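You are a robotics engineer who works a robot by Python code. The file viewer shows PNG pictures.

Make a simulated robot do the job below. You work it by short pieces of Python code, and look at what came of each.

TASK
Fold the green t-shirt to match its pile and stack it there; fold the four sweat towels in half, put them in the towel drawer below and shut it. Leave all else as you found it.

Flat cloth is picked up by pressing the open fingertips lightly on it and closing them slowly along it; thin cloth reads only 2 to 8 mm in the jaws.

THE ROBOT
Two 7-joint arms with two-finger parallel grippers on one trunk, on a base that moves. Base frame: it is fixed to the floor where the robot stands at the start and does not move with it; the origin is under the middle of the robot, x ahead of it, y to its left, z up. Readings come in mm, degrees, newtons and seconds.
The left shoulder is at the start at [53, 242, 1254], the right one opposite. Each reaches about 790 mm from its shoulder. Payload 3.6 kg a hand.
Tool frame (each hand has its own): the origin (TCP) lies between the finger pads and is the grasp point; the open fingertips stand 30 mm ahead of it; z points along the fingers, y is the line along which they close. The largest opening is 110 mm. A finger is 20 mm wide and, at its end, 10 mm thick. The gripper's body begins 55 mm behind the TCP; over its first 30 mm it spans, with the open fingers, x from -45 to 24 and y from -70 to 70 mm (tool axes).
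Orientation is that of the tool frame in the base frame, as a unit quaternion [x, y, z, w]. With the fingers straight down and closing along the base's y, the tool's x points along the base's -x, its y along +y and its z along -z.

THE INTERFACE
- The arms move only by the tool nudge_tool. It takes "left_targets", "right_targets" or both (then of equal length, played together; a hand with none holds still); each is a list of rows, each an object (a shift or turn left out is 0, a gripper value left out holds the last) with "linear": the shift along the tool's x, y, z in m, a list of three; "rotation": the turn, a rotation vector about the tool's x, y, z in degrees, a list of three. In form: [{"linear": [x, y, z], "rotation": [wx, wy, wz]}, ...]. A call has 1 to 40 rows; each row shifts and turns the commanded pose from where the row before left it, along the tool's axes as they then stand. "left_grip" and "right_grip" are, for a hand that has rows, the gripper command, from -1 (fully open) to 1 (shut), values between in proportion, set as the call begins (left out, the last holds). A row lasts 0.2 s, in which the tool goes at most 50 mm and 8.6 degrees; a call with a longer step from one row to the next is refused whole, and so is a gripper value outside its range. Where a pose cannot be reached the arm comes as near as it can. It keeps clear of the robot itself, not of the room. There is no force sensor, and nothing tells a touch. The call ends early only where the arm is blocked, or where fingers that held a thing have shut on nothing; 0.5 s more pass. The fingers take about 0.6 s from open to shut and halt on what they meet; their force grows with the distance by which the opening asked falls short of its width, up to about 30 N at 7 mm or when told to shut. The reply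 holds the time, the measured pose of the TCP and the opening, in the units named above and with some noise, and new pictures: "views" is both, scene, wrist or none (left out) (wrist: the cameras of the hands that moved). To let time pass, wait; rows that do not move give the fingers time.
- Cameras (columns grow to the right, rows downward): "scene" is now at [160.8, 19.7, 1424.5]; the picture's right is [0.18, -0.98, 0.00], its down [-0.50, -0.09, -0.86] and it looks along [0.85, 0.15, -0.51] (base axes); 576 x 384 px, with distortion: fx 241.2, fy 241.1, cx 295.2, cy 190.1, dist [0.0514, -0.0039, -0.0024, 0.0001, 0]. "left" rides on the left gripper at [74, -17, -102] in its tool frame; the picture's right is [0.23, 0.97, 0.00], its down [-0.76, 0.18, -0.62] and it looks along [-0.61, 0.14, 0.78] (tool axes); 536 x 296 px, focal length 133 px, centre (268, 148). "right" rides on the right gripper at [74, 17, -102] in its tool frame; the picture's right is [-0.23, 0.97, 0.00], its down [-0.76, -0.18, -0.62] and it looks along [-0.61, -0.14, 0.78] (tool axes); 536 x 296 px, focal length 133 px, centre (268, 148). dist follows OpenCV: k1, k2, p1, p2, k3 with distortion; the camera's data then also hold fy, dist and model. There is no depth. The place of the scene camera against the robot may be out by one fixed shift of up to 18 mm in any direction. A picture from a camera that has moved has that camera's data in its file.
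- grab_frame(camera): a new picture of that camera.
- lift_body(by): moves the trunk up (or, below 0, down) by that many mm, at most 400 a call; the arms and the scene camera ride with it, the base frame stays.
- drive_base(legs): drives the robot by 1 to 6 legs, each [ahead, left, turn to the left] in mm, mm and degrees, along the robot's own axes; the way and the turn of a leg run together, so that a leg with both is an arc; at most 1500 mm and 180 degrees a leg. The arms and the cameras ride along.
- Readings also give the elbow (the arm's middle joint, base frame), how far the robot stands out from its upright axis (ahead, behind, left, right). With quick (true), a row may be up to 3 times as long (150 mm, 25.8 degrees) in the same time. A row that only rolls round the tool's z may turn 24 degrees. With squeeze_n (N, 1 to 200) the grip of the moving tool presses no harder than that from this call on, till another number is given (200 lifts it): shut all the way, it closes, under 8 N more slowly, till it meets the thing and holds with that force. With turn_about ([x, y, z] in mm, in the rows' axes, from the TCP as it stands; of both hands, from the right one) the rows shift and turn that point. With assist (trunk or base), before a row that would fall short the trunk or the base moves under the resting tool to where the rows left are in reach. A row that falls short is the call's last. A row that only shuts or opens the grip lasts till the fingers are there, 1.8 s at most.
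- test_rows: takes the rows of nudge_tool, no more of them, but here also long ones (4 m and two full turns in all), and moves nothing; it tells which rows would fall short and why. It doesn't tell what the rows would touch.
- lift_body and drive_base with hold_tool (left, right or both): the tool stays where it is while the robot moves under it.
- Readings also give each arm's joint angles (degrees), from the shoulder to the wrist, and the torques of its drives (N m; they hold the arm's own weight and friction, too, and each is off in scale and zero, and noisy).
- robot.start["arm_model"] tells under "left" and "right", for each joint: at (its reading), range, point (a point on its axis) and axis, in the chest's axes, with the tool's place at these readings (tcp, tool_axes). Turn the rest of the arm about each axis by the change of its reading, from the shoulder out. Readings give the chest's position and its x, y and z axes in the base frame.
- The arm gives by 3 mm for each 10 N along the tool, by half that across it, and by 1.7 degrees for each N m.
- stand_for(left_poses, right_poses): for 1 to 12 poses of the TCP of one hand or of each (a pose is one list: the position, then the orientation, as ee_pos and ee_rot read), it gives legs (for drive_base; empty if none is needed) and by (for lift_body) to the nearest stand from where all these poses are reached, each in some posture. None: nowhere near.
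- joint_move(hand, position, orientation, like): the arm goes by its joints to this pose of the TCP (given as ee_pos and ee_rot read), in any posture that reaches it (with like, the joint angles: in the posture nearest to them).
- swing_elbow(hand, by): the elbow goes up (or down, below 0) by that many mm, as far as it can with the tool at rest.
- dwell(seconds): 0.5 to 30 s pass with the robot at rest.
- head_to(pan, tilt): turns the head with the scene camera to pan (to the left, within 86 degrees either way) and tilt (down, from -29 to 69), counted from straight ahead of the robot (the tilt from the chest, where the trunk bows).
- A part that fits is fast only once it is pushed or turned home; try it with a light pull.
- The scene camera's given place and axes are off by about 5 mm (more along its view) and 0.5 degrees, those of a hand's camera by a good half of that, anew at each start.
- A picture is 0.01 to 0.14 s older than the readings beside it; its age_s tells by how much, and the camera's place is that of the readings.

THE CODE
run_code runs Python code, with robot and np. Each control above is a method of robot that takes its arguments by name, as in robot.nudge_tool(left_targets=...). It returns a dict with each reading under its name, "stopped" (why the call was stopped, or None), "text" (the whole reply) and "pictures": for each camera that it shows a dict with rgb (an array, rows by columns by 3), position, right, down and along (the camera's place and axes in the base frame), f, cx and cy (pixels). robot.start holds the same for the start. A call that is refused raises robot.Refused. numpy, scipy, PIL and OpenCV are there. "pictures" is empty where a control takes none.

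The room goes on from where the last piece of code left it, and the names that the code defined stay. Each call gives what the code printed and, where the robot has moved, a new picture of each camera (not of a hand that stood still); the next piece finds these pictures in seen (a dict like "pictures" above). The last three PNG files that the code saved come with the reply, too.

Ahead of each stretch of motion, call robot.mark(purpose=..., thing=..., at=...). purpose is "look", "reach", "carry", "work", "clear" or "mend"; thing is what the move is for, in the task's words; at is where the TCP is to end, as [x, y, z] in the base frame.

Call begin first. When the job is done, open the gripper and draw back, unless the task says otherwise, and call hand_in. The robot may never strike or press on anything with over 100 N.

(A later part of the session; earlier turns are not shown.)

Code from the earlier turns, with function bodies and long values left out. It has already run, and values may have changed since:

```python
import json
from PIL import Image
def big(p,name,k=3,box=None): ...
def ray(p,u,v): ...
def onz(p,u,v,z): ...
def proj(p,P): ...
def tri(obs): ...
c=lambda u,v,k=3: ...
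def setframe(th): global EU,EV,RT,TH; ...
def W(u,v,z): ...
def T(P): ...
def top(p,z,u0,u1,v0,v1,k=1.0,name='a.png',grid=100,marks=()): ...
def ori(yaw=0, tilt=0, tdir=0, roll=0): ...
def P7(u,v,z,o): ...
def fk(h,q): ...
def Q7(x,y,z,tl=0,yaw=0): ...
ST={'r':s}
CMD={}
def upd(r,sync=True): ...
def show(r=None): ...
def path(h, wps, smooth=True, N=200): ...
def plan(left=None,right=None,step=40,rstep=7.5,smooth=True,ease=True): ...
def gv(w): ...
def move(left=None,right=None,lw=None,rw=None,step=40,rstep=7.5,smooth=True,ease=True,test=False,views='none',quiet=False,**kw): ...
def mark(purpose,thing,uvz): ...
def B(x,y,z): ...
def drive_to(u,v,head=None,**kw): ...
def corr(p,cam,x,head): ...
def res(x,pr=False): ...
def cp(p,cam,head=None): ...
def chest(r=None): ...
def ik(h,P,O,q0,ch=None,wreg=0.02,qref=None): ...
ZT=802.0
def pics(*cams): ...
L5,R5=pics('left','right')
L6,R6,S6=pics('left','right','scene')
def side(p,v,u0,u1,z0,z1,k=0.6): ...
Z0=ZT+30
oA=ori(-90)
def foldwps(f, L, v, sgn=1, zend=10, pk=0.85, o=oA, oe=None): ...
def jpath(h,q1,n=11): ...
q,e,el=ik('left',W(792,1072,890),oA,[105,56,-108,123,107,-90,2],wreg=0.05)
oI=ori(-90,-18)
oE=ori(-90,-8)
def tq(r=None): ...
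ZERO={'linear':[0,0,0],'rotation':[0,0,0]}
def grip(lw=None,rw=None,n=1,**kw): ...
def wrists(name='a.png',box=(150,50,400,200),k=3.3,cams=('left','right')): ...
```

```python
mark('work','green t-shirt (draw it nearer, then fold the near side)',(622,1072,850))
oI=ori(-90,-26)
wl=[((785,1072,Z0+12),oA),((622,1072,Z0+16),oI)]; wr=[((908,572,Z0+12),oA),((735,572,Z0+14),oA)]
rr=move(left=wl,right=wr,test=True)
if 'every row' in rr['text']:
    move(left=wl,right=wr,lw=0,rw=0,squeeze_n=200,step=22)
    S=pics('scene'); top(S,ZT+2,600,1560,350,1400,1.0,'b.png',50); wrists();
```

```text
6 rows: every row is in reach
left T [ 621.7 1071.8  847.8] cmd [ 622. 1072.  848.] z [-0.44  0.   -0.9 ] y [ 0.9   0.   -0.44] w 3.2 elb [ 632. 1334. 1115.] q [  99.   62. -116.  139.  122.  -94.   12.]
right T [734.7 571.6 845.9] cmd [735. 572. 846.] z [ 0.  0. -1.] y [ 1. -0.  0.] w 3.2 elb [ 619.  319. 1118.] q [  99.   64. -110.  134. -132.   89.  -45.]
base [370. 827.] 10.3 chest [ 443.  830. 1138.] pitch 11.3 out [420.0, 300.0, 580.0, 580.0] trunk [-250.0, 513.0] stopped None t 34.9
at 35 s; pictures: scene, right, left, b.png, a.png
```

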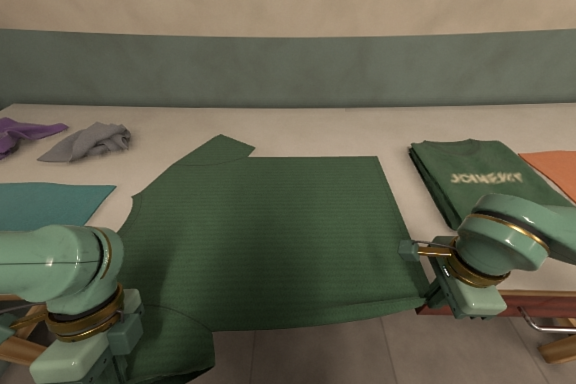

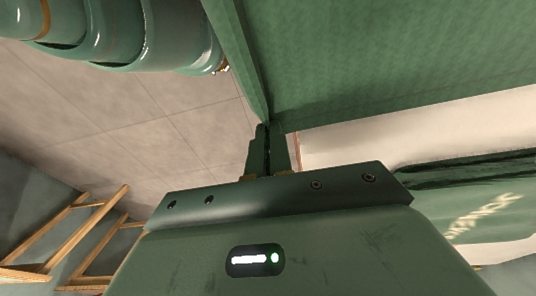

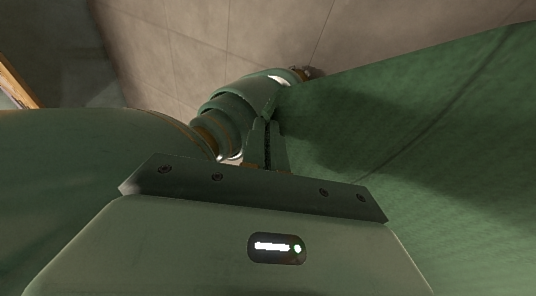

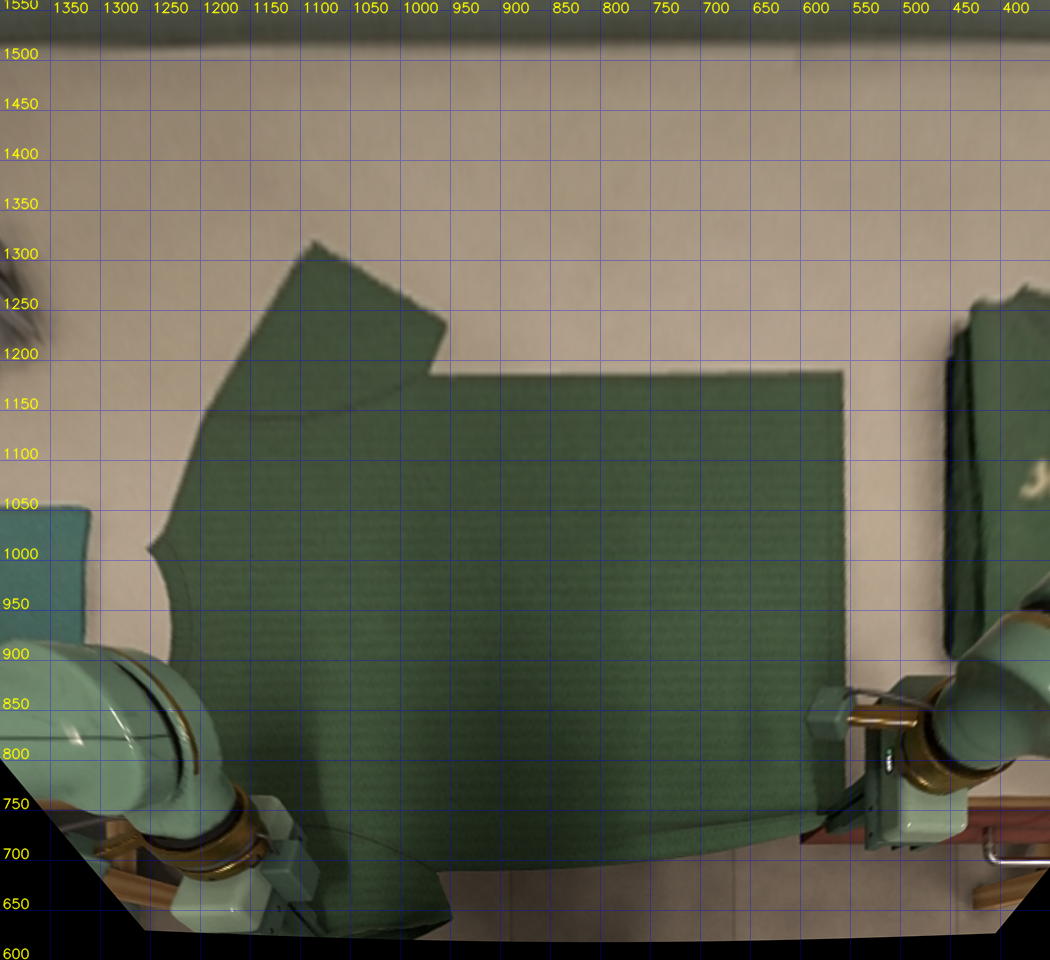

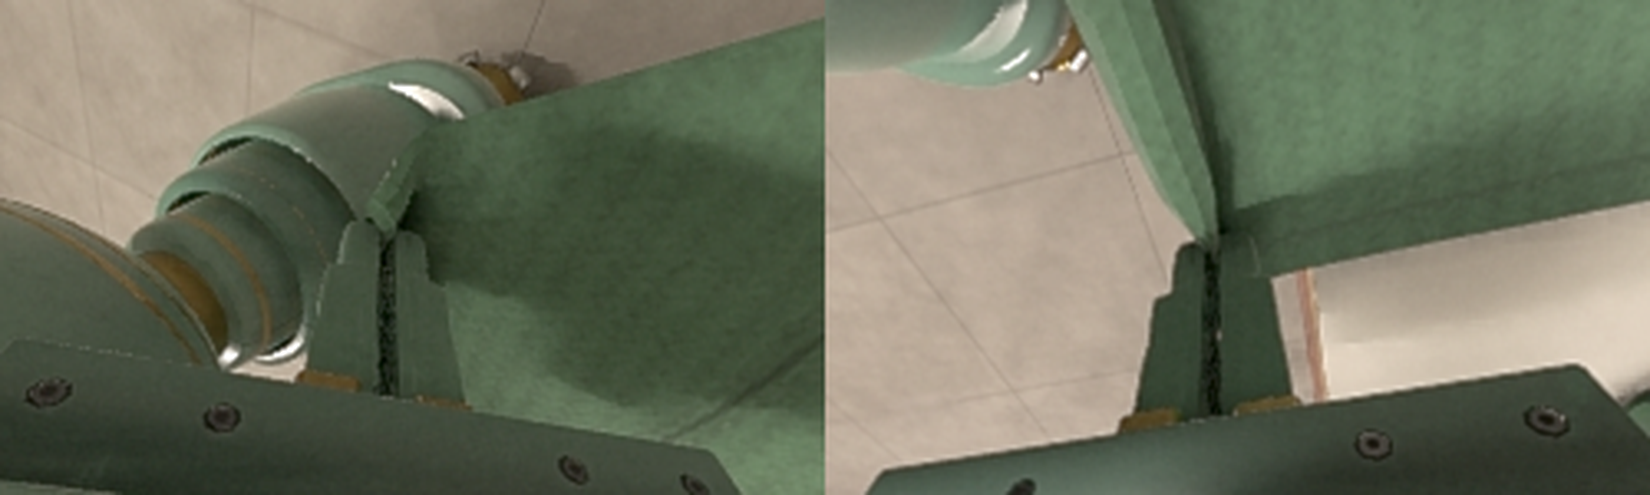

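```python
def tip(u,v,h,o): 
    return (tuple(np.array([u,v,ZT+h])-30*T(o.apply([0,0,1]))),o)
mark('work','green t-shirt (fold the near side)',(994,1072,845))
o1=ori(-90,-26);o2=ori(-90,-15);o3=ori(-90,-8)
wl=[tip(700,1072,105,o1),tip(804,1072,160,o2),tip(905,1072,115,o3),tip(990,1072,14,o3)]
wr=[tip(765,572,45,oA),tip(804,572,60,ori(-90,-8)),tip(840,572,44,ori(-90,-15)),tip(866,572,14,ori(-90,-22))]
rr=move(left=wl,right=wr,test=True)
if 'every row' in rr['text']:
    move(left=wl,right=wr,step=28)
    S=pics('scene'); top(S,ZT+4,700,1400,450,1350,1.2,'b.png',50); wrists();
```

```text
12 rows: every row is in reach
left T [ 994.4 1073.   846.4] cmd [ 994.2 1072.   845.7] z [-0.14 -0.   -0.99] y [ 0.99  0.01 -0.14] w 3.5 elb [ 756. 1176. 1096.] q [  95.   25.  -99.   52.  128. -102.  -31.]
right T [877.2 571.9 843.9] cmd [877.2 572.  843.8] z [-0.37  0.   -0.93] y [ 0.93 -0.   -0.37] w 3.2 elb [ 723.  416. 1120.] q [ 101.   38. -110.   80. -105.  104.  -84.]
base [370. 827.] 10.3 chest [ 444.  830. 1136.] pitch 11.4 out [710.0, 300.0, 420.0, 490.0] trunk [-250.0, 513.0] stopped None t 39.4
at 40 s; pictures: scene, right, left, b.png, a.png
```

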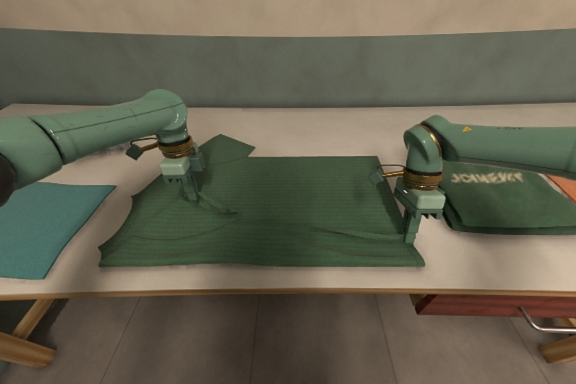

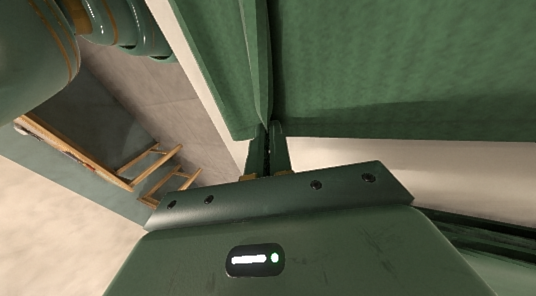

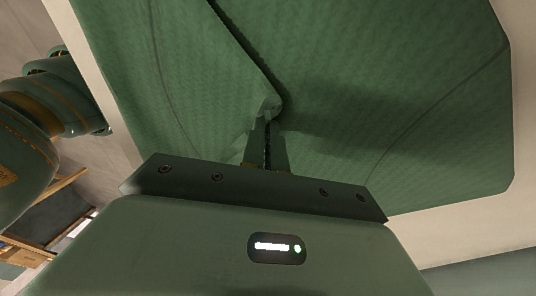

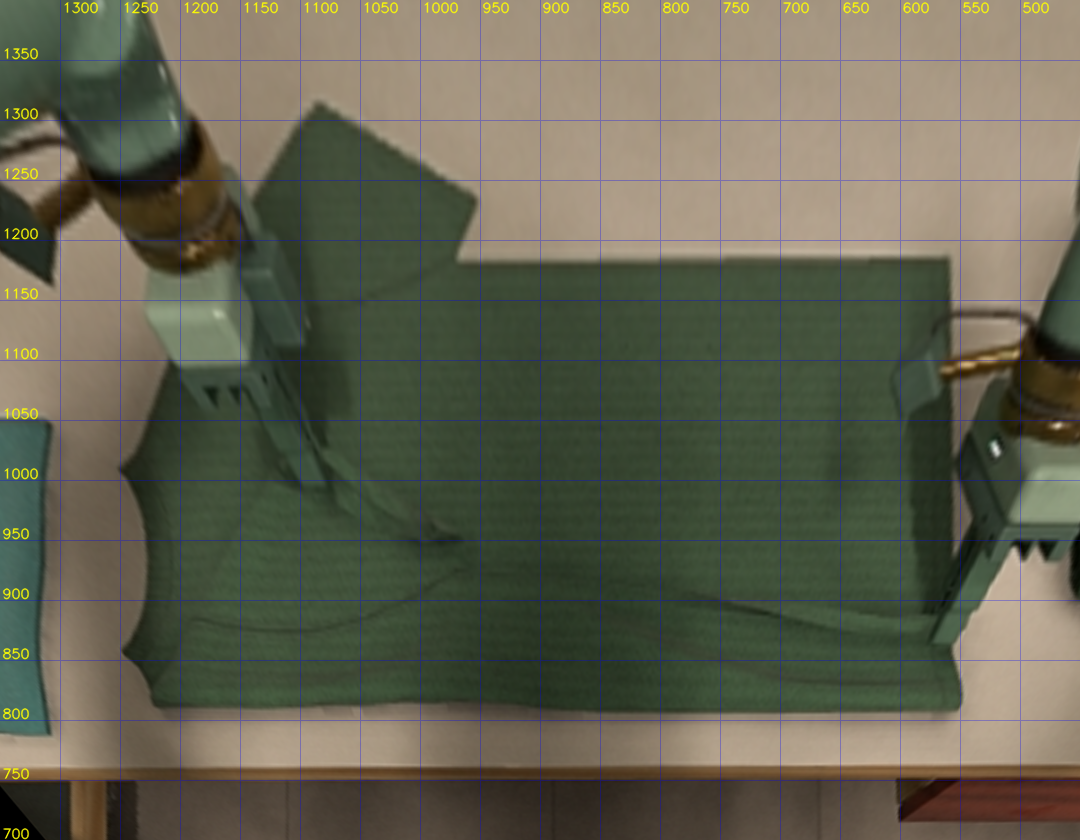

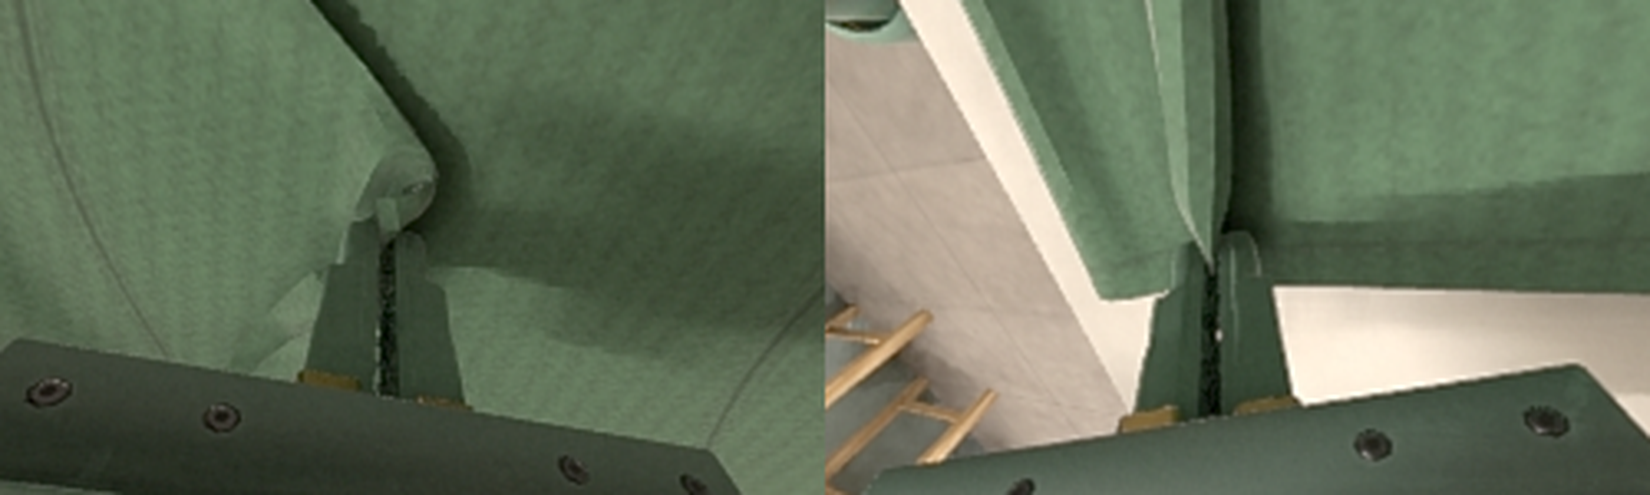

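```python
mark('clear','green t-shirt (let the near flap go)',(1012,1072,847))
move(left=[tip(1008,1072,14,o3)],right=[tip(886,572,16,ori(-90,-15))],lw=48,rw=48,step=9)
wrists();
```

```text
left T [1012.1 1073.8  846.5] cmd [1012.2 1072.   845.7] z [-0.14 -0.   -0.99] y [ 0.99  0.   -0.14] w 48.1 elb [ 764. 1151. 1091.] q [  94.   20.  -97.   42.  128. -103.  -36.]
right T [893.6 571.3 847.5] cmd [893.8 572.  847. ] z [-0.26 -0.   -0.97] y [ 0.97 -0.   -0.26] w 47.8 elb [ 720.  410. 1123.] q [ 101.   40. -109.   82. -108.   99.  -80.]
base [370. 827.] 10.3 chest [ 444.  830. 1136.] pitch 11.4 out [730.0, 300.0, 390.0, 490.0] trunk [-250.0, 513.0] stopped None t 41.4
at 41 s; pictures: scene, right, left, a.png
```

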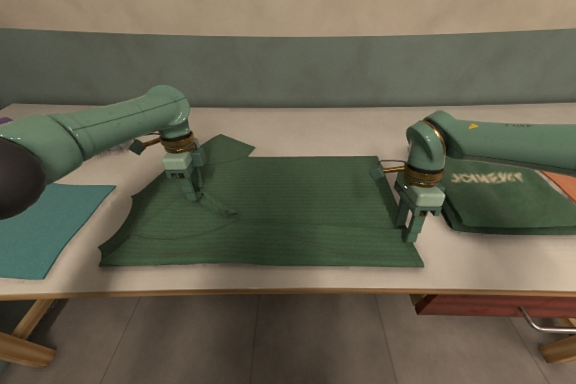

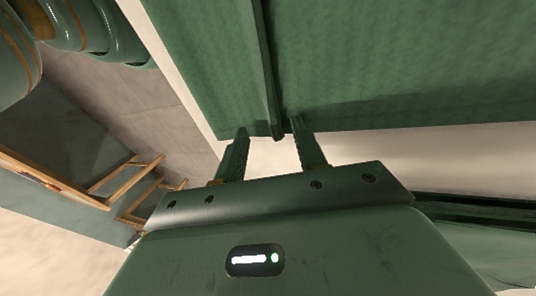

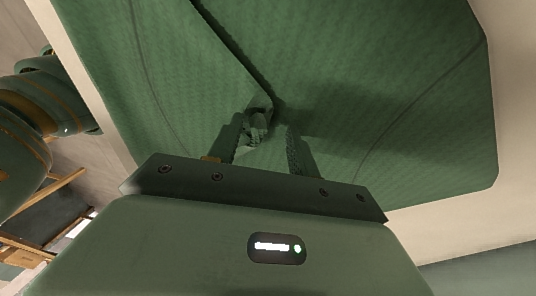

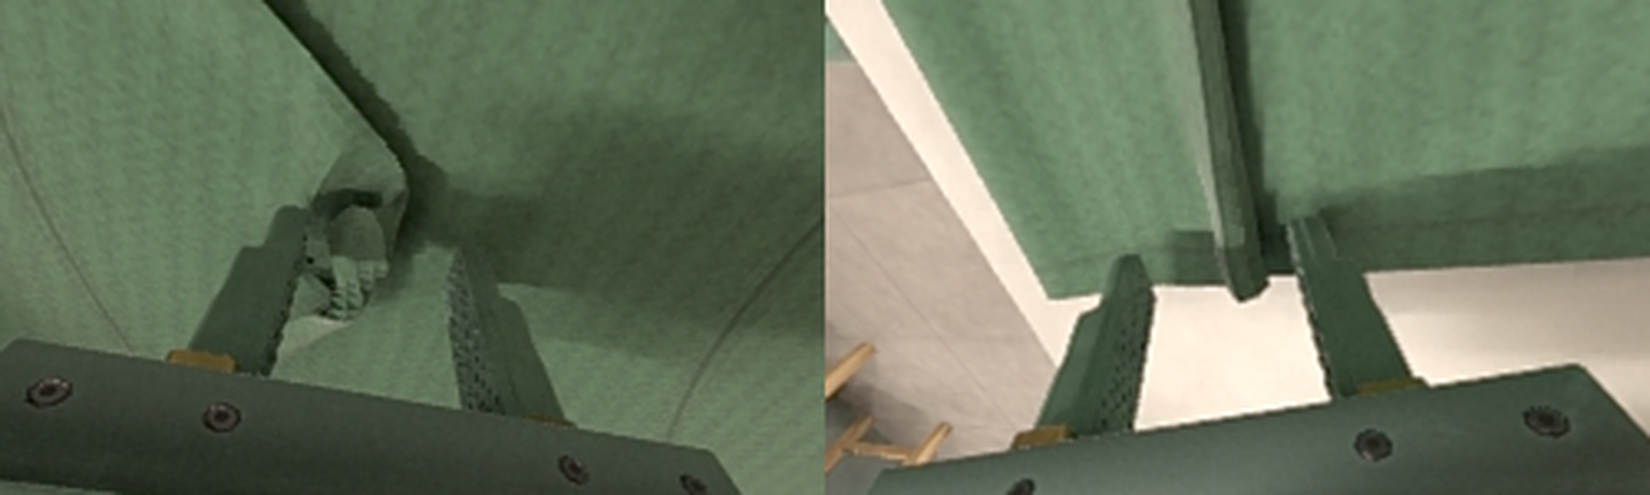

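```python
mark('work','green t-shirt (stroke the near flap flat)',(1075,1072,900))
oP=ori(-90,10)
wl=[tip(1025,1072,11,ori(-90,4)),tip(1078,1072,13,ori(-90,12)),tip(1092,1072,60,ori(-90,20))]
wr=[tip(900,572,9,oA),tip(950,572,10,ori(-90,6)),tip(975,572,60,ori(-90,8))]
rr=move(left=wl,right=wr,test=True)
if 'every row' in rr['text']:
    move(left=wl,right=wr,step=16)
    S=pics('scene'); top(S,ZT+4,700,1400,450,1350,1.2,'b.png',50); wrists(box=(100,0,400,200),k=2.7);
```

```text
6 rows: every row is in reach
left T [1081.9 1073.3  891.5] cmd [1081.7 1072.   890.2] z [ 0.35  0.   -0.94] y [0.94 0.   0.35] w 48.1 elb [ 754. 1189. 1113.] q [ 98.  27. -97.  57. 102. -75. -36.]
right T [969.7 570.7 892.6] cmd [970.8 572.  891.7] z [ 0.14 -0.   -0.99] y [ 0.99 -0.    0.14] w 47.8 elb [ 714.  403. 1138.] q [ 104.   41. -104.   84. -118.   86.  -71.]
base [370. 827.] 10.3 chest [ 444.  830. 1136.] pitch 11.3 out [750.0, 300.0, 430.0, 500.0] trunk [-250.0, 513.0] stopped None t 43.7
at 44 s; pictures: scene, right, left, b.png, a.png
```

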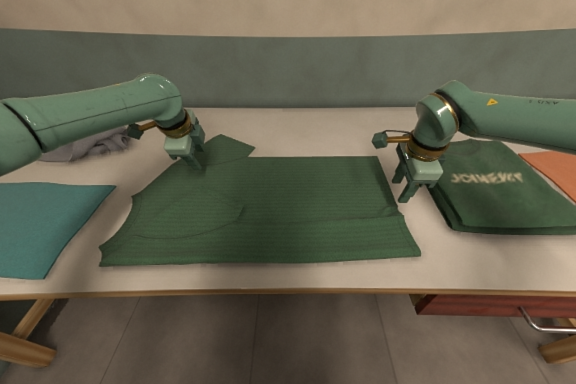

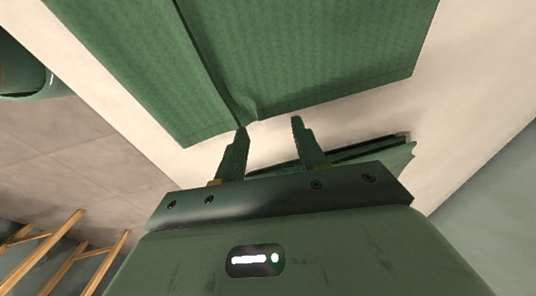

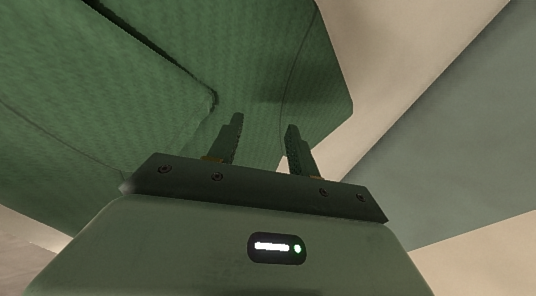

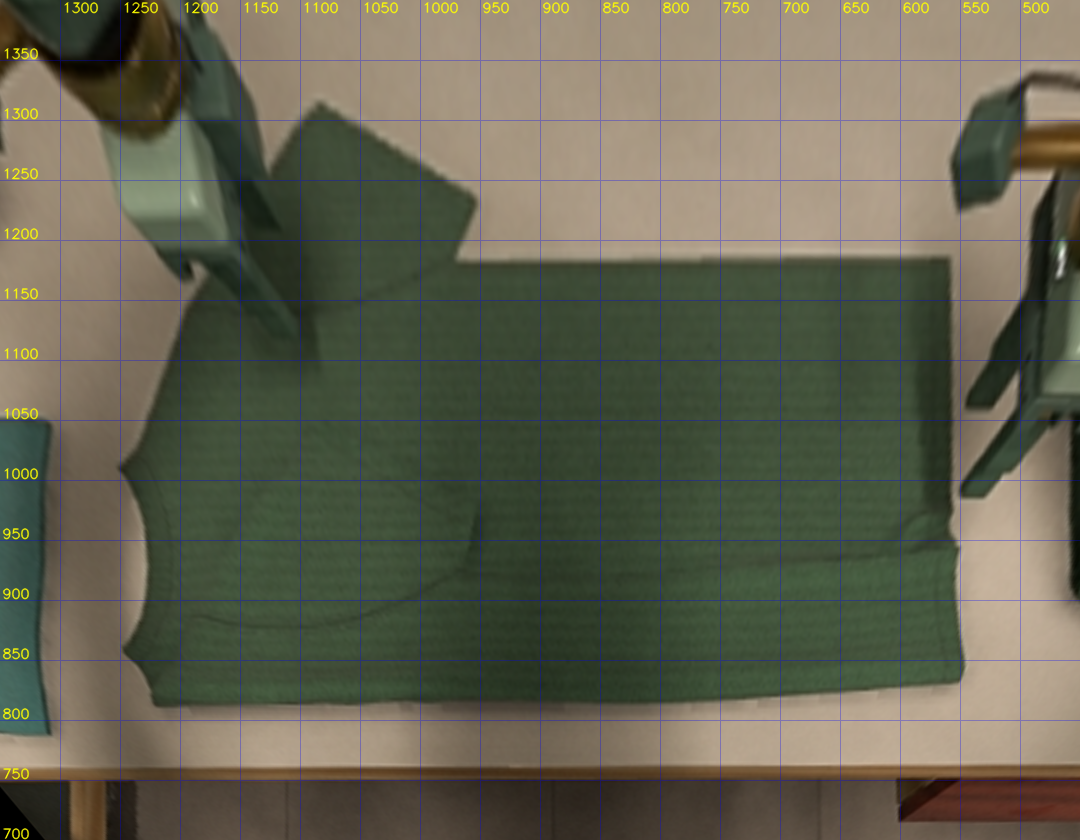

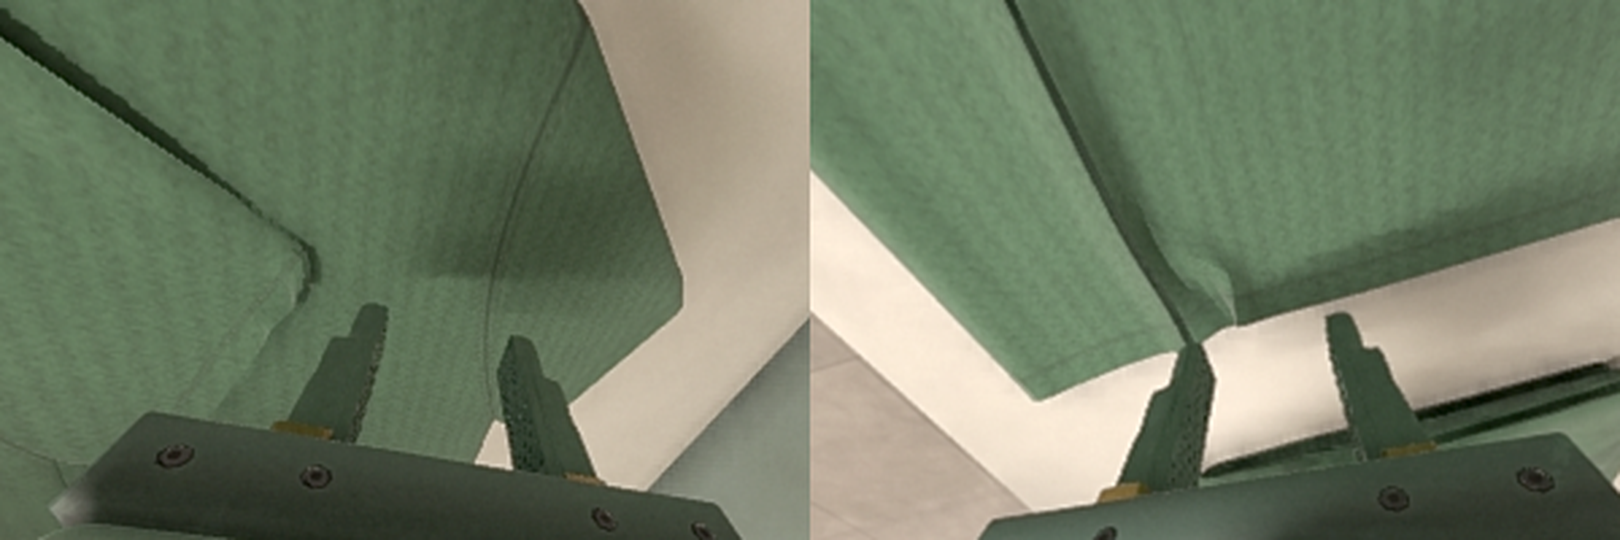

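```python
import os
print(os.listdir('.')[:60])
for p,nm in((L5,'L5'),(L6,'L6')): print(nm,T(p['position']))
a=L6['rgb'][80:260,0:200]; b=L5['rgb'][80:260,0:200]
big((255*(np.hstack([b,a])/255.)**0.55).astype(np.uint8),'a.png',4)
print(tri([(L5,*c(272,600)),(L6,*c(300,590))]))
```

```text
['now.json', '.link', 't.png', '.new', 'a.png', '.mark', 'c.png', '.shown', 'printed.txt', 'pics', 'b.png']
L5 [ 781.14647641 1142.52501049 1104.40369441]
L6 [ 781.37714495 1143.19851237  984.30329908]
(array([2503.12453747, 4548.22327637, 2359.98971776]), [array([0.7, 1.8]), array([-0.7, -1.7])])
at 44 s; pictures: a.png
```

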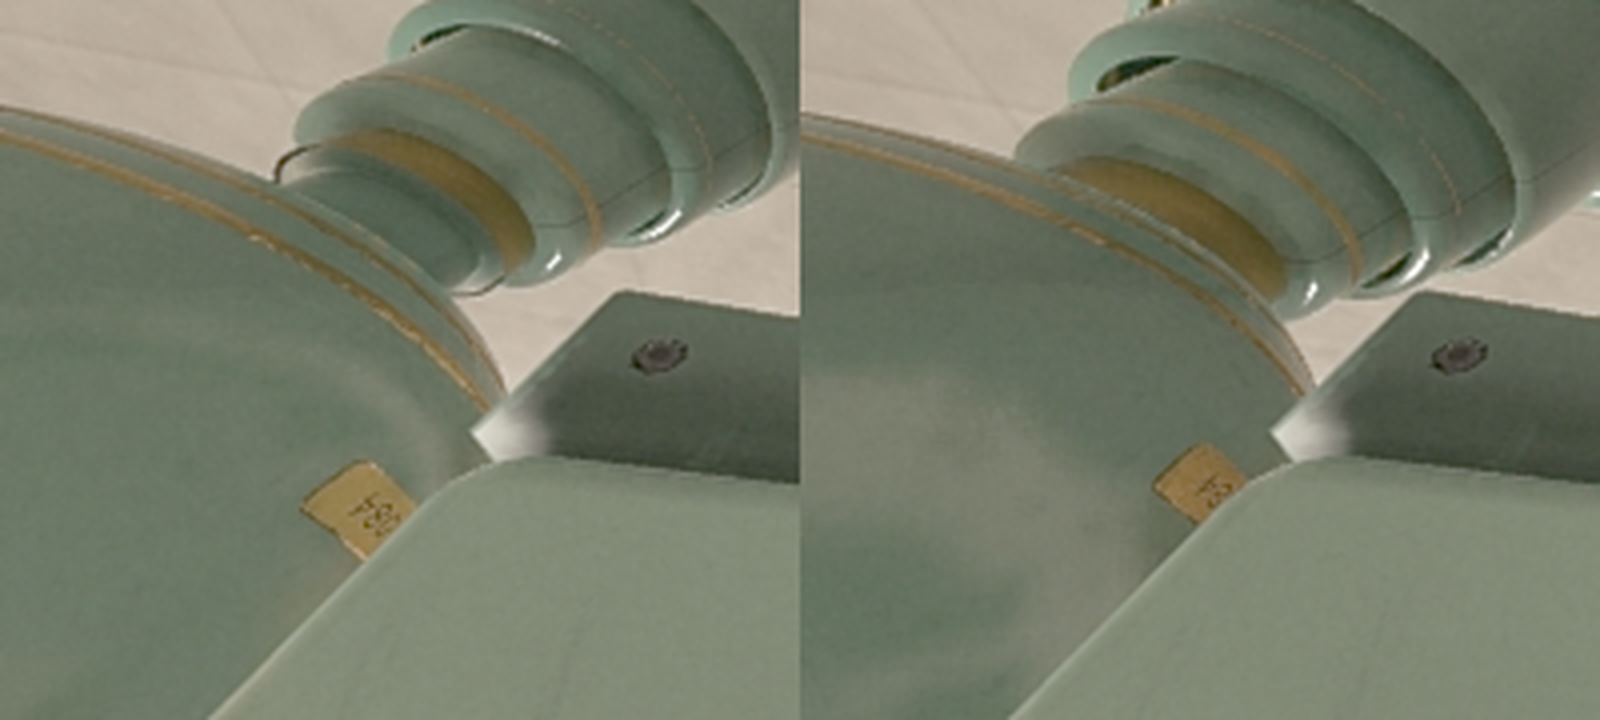

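```python
fs=sorted(os.listdir('pics')); print(len(fs),fs)
```

```text
158 ['000_left.json', '000_left.png', '000_right.json', '000_right.png', '000_scene.json', '000_scene.png', '001_left.json', '001_left.png', '001_right.json', '001_right.png', '001_scene.json', '001_scene.png', '002_scene.json', '002_scene.png', '003_scene.json', '003_scene.png', '004_left.json', '004_left.png', '004_right.json', '004_right.png', '004_scene.json', '004_scene.png', '011_left.json', '011_left.png', '011_right.json', '011_right.png', '011_scene.json', '011_scene.png', '027_left.json', '027_left.png', '027_right.json', '027_right.png', '027_scene.json', '027_scene.png', '029_left.json', '029_left.png', '029_right.json', '029_right.png', '029_scene.json', '029_scene.png', '031_scene.json', '031_scene.png', '032_scene.json', '032_scene.png', '033_left.json', '033_left.png', '033_right.json', '033_right.png', '033_scene.json', '033_scene.png', '034_scene.json', '034_scene.png', '035_left.json', '035_left.png', '035_right.json', '035_right.png', '035_scene.json', '035_scene.png', '036_scene.json', '036_scene.png', '038_left.json', '038_left.png', '038_right.json', '038_right.png', '038_scene.json', '038_scene.png', '040_left.json', '040_left.png', '041_right.json', '041_right.png', '043_scene.json', '043_scene.png', '044_left.json', '044_left.png', '045_right.json', '045_right.png', '046_scene.json', '046_scene.png', '047_left.json', '047_left.png', '047_right.json', '047_right.png', '047_scene.json', '047_scene.png', '049_left.json', '049_left.png', '049_right.json', '049_right.png', '049_scene.json', '049_scene.png', '052_left.json', '052_left.png', '052_right.json', '052_right.png', '052_scene.json', '052_scene.png', '055_left.json', '055_left.png', '055_right.json', '055_right.png', '055_scene.json',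 '055_scene.png', '057_left.json', '057_left.png', '058_right.json', '058_right.png', '059_left.json', '059_left.png', '059_right.json', '059_right.png', '059_scene.json', '059_scene.png', '062_scene.json', '062_scene.png', '063_left.json', '063_left.png', '064_right.json', '064_right.png', '065_left.json', '065_left.png', '065_right.json', '065_right.png', '065_scene.json', '065_scene.png', '068_scene.json', '068_scene.png', '069_left.json', '069_left.png', '070_right.json', '070_right.png', '071_left.json', '071_left.png', '071_right.json', '071_right.png', '071_scene.json', '071_scene.png', '073_left.json', '073_left.png', '074_right.json', '074_right.png', '075_left.json', '075_left.png', '075_right.json', '075_right.png', '075_scene.json', '075_scene.png', '078_scene.json', '078_scene.png', '079_left.json', '079_left.png', '080_right.json', '080_right.png', '081_left.json', '081_left.png', '081_right.json', '081_right.png', '081_scene.json', '081_scene.png']
at 44 s; pictures: none, as the robot has not moved
```

```python
def load(n,cam):
    d=json.load(open(f'pics/{n}_{cam}.json')); p={k:(np.array(v) if isinstance(v,list) else v) for k,v in d.items()}; p['rgb']=np.array(Image.open(f'pics/{n}_{cam}.png').convert('RGB')); return cp(p,cam)
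print(open('pics/063_left.json').read()[:400])
pa,pb=load('063','left'),load('069','left'); print(T(pa['position']),T(pb['position']))
Image.fromarray(np.hstack([side(p,827,200,800,500,1250,1.2) for p in (pa,pb)])).save('a.png')
```

```text
{"position": [429.3, 1245.2, 946.5], "right": [0.8174, 0.3885, -0.4254], "down": [0.5678, -0.6679, 0.4811], "along": [-0.0972, -0.6348, -0.7666], "f": 133.2, "cx": 268.0, "cy": 148.0, "age_s": 0.048}
[ 654.21951988 1142.94852416  947.52274299] [ 993.88451768 1144.20731276  950.76101361]
at 44 s; pictures: a.png
```

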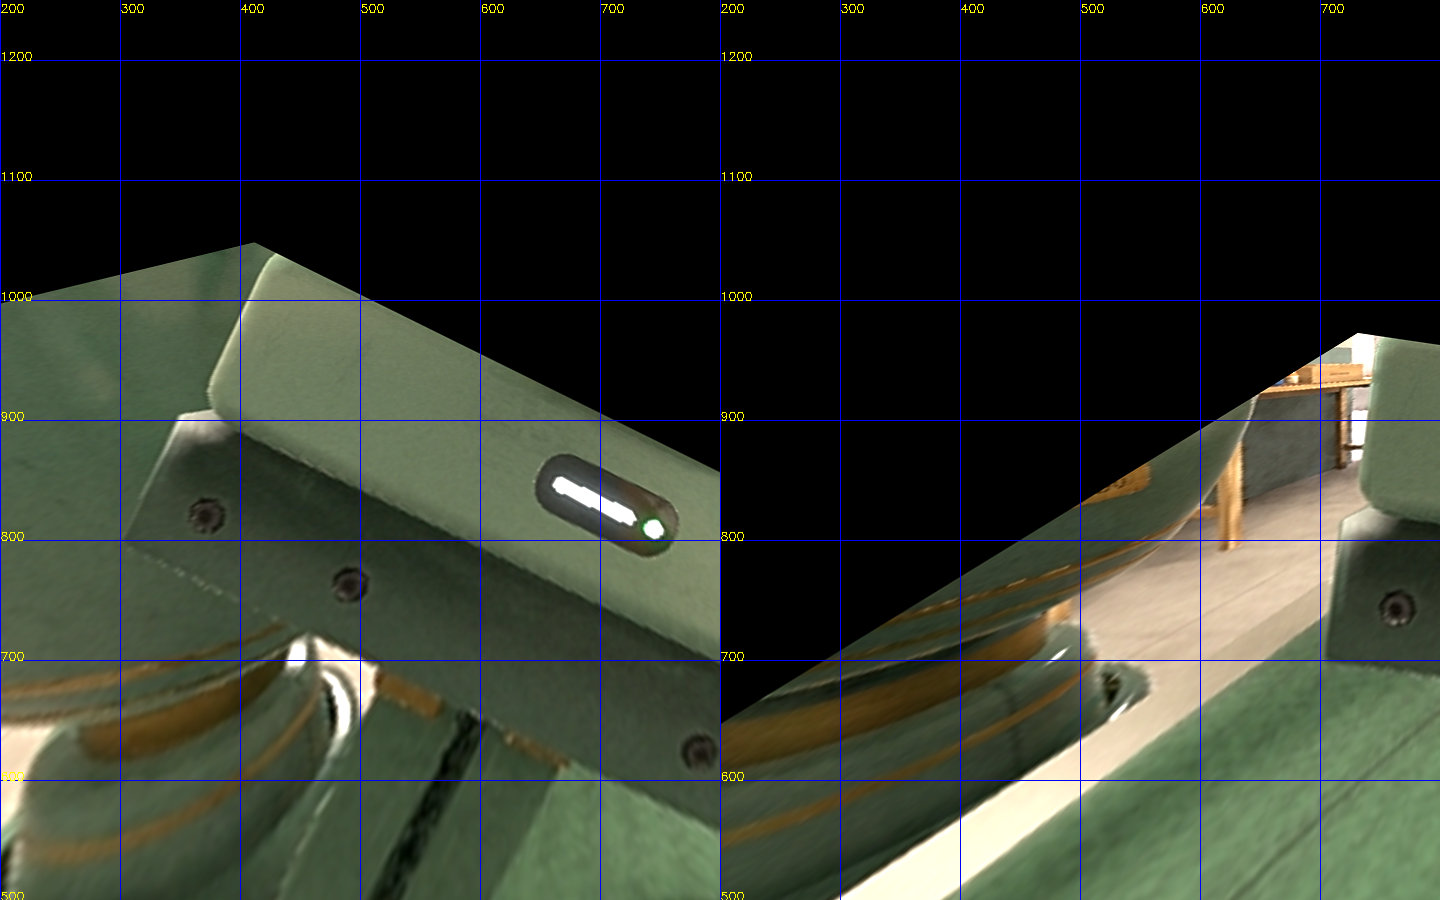

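```python
mark('reach','green t-shirt, far sleeve and hem corner',(1270,1055,835))
r=drive_to(578,827)
S,Lp,Rp=pics('scene','left','right'); top(S,ZT+3,750,1400,450,1350,1.2,'b.png',50)
a=top(Lp,ZT+2,1150,1400,900,1200,2,'t.png',50); a=np.array(Image.open('t.png')); b=top(Rp,ZT+2,1050,1300,450,750,2,'t.png',50); b=np.array(Image.open('t.png')); Image.fromarray(np.hstack([a,b])).save('t.png')
```

```text
left T [1288.3 1078.3  891.5] cmd [1288.3 1078.3  891.5] z [ 0.34  0.   -0.94] y [0.94 0.01 0.34] w 48.1 elb [ 960. 1192. 1113.] q [ 98.  27. -97.  57. 102. -76. -36.]
right T [1179.8  575.2  892.1] cmd [1179.8  575.2  892.1] z [ 0.14 -0.   -0.99] y [0.99 0.   0.14] w 47.8 elb [ 926.  406. 1138.] q [ 104.   41. -104.   84. -118.   86.  -71.]
base [581. 830.] 11.1 chest [ 652.  831. 1137.] pitch 11.4 out [750.0, 280.0, 430.0, 500.0] trunk [-250.0, 513.0] stopped None t 47.9
at 48 s; pictures: scene, right, left, b.png, t.png
```

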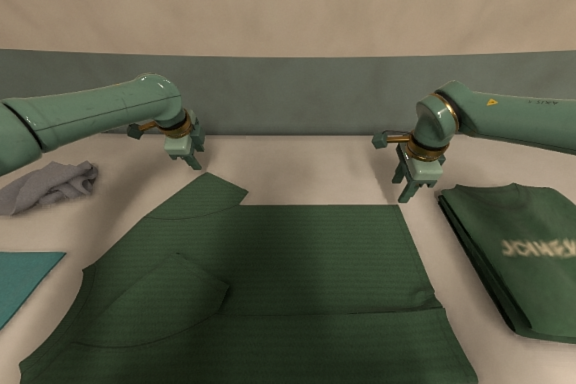

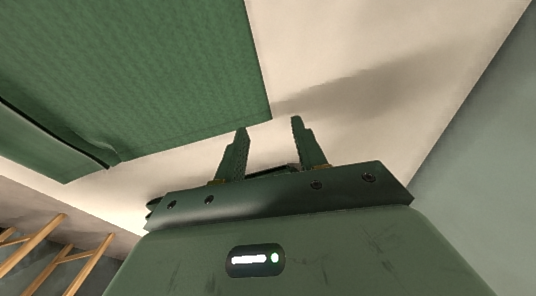

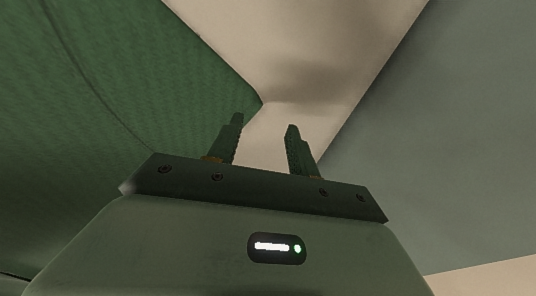

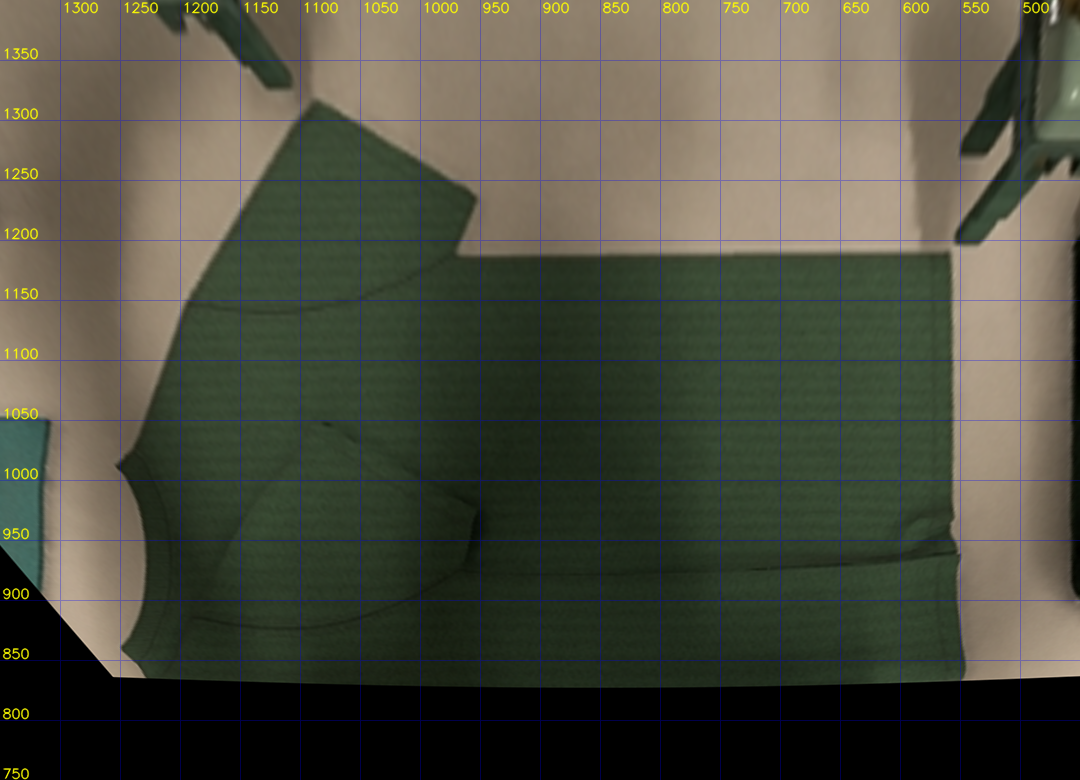

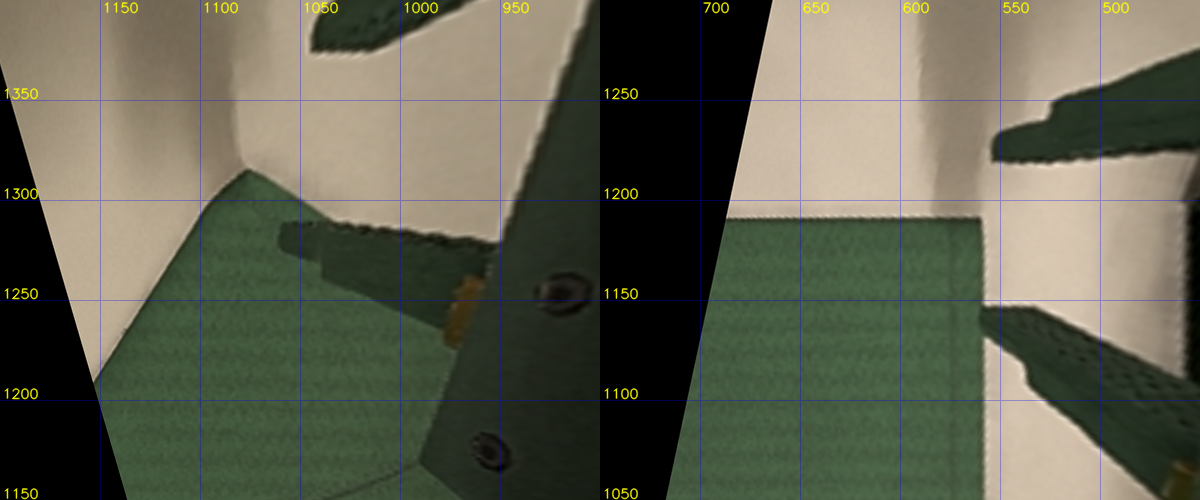

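```python
oS=ori(-121.5,20,58.5)
print(T(oS.apply([0,0,1])),T(oS.apply([0,1,0])))
wl=[tip(1282,1059,25,oS),tip(1282,1059,7,oS),tip(1282,1059,2.5,oS)]
wr=[tip(1173,575,25,oA),tip(1173,575,6,oA),tip(1173,575,-0.5,oA)]
rr=move(left=wl,right=wr,test=True)
if 'every row' in rr['text']:
    move(left=wl[:2],right=wr[:2],step=20,lw=42,rw=42); tq()
    move(left=wl[2:],right=wr[2:],step=5); tq(); wrists();
```

```text
[ 0.17870503  0.29162011 -0.93969262] [ 0.85264016 -0.52249856  0.        ]
7 rows: every row is in reach
left T [1276.6 1050.1  837.5] cmd [1276.6 1050.3  837.2] z [ 0.18  0.29 -0.94] y [ 0.85 -0.52  0.  ] w 42.1 elb [ 978. 1096. 1083.] q [  93.    9. -101.   36.  101.  -90.  -63.]
right T [1173.1  574.8  838.8] cmd [1173.  575.  838.] z [ 0. -0. -1.] y [1. 0. 0.] w 41.9 elb [ 938.  426. 1112.] q [  98.   37. -105.   75. -114.   87.  -77.]
base [581. 830.] 11.1 chest [ 652.  831. 1137.] pitch 11.3 out [750.0, 280.0, 340.0, 480.0] trunk [-250.0, 513.0] stopped None t 50.4
tq L [21.89, 0.39, 3.63, -1.53, -0.32, -0.17, 0.0] R [13.77, 0.22, 7.89, -0.06, 0.06, 0.09, 0.0]
left T [1276.2 1050.1  832.8] cmd [1276.6 1050.3  832.7] z [ 0.18  0.29 -0.94] y [ 0.85 -0.52  0.  ] w 42.1 elb [ 978. 1094. 1080.] q [  92.    9. -101.   35.  100.  -89.  -63.]
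right T [1173.7  574.8  834.1] cmd [1173.   575.   831.5] z [ 0. -0. -1.] y [1. 0. 0.] w 42.1 elb [ 939.  427. 1109.] q [  98.   36. -105.   75. -114.   86.  -77.]
base [581. 830.] 11.1 chest [ 652.  831. 1137.] pitch 11.3 out [750.0, 280.0, 340.0, 480.0] trunk [-250.0, 513.0] stopped None t 51.1
tq L [21.09, -0.44, 3.55, -1.03, -0.25, -0.21, -0.01] R [12.55, -0.02, 7.04, -0.01, -0.11, -0.03, 0.06]
at 51 s; pictures: scene, right, left, a.png
```

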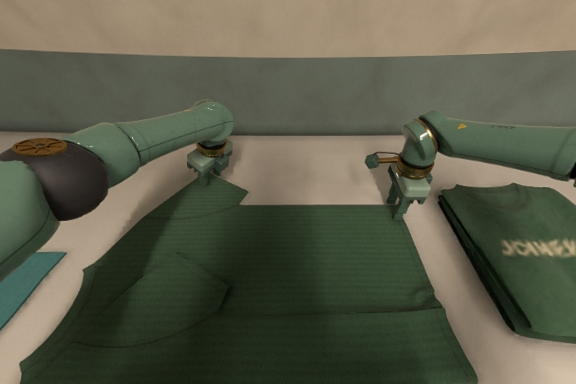

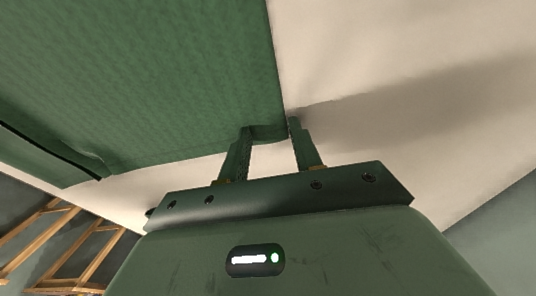

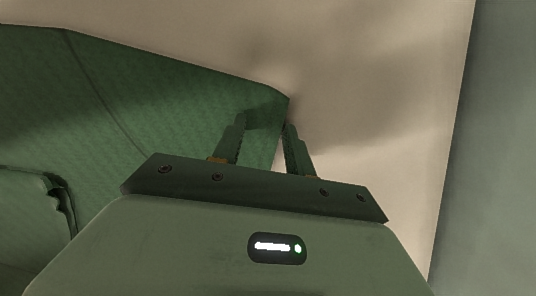

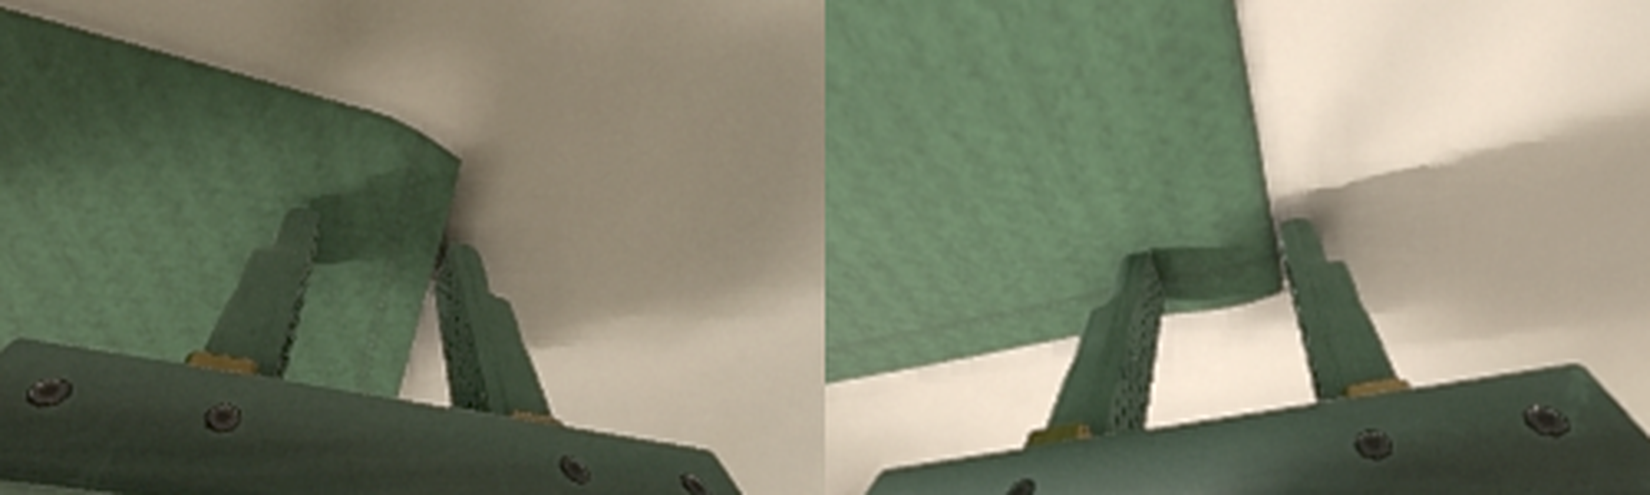

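```python
move(left=[tip(1282,1059,-1,oS)],step=5); tq()
e=ST['r']['left_ee_pos'][2]-CMD['left'][0][2]; print('press',e)
if e>1.2:
    move(left=[tip(1282-0.85*12,1059+0.52*12,-1,oS)],right=[tip(1173,575,-0.5,oA)],lw=0,rw=0,squeeze_n=7,step=1.6,ease=False); wrists();
```

```text
left T [1276.7 1050.4  832.2] cmd [1276.6 1050.3  829.2] z [ 0.18  0.29 -0.94] y [ 0.85 -0.52 -0.  ] w 42.1 elb [ 978. 1091. 1079.] q [  92.    8. -101.   34.  100.  -89.  -64.]
right T [1173.5  574.8  834.2] cmd [1173.   575.   831.5] z [ 0. -0. -1.] y [1. 0. 0.] w 41.9 elb [ 939.  427. 1109.] q [  98.   36. -105.   74. -114.   86.  -77.]
base [581. 830.] 11.1 chest [ 651.  831. 1137.] pitch 11.3 out [750.0, 280.0, 330.0, 480.0] trunk [-250.0, 513.0] stopped None t 51.6
tq L [18.01, -0.24, 3.22, -0.94, 0.0, 0.09, 0.04] R [11.86, 0.33, 7.33, 0.32, -0.11, -0.07, 0.11]
press 3.009221376422829
left T [1265.9 1055.6  832.5] cmd [1266.4 1056.5  829.2] z [ 0.18  0.3  -0.94] y [ 0.85 -0.52 -0.  ] w 12.7 elb [ 976. 1116. 1083.] q [  93.   13. -101.   44.  100.  -90.  -59.]
right T [1172.8  574.9  834.3] cmd [1173.   575.   831.5] z [ 0.  0. -1.] y [1. 0. 0.] w 13.8 elb [ 939.  427. 1109.] q [  98.   36. -105.   74. -113.   86.  -77.]
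base [581. 830.] 11.1 chest [ 651.  831. 1137.] pitch 11.3 out [740.0, 280.0, 360.0, 480.0] trunk [-250.0, 513.0] stopped None t 53.7
at 54 s; pictures: scene, right, left, a.png
```

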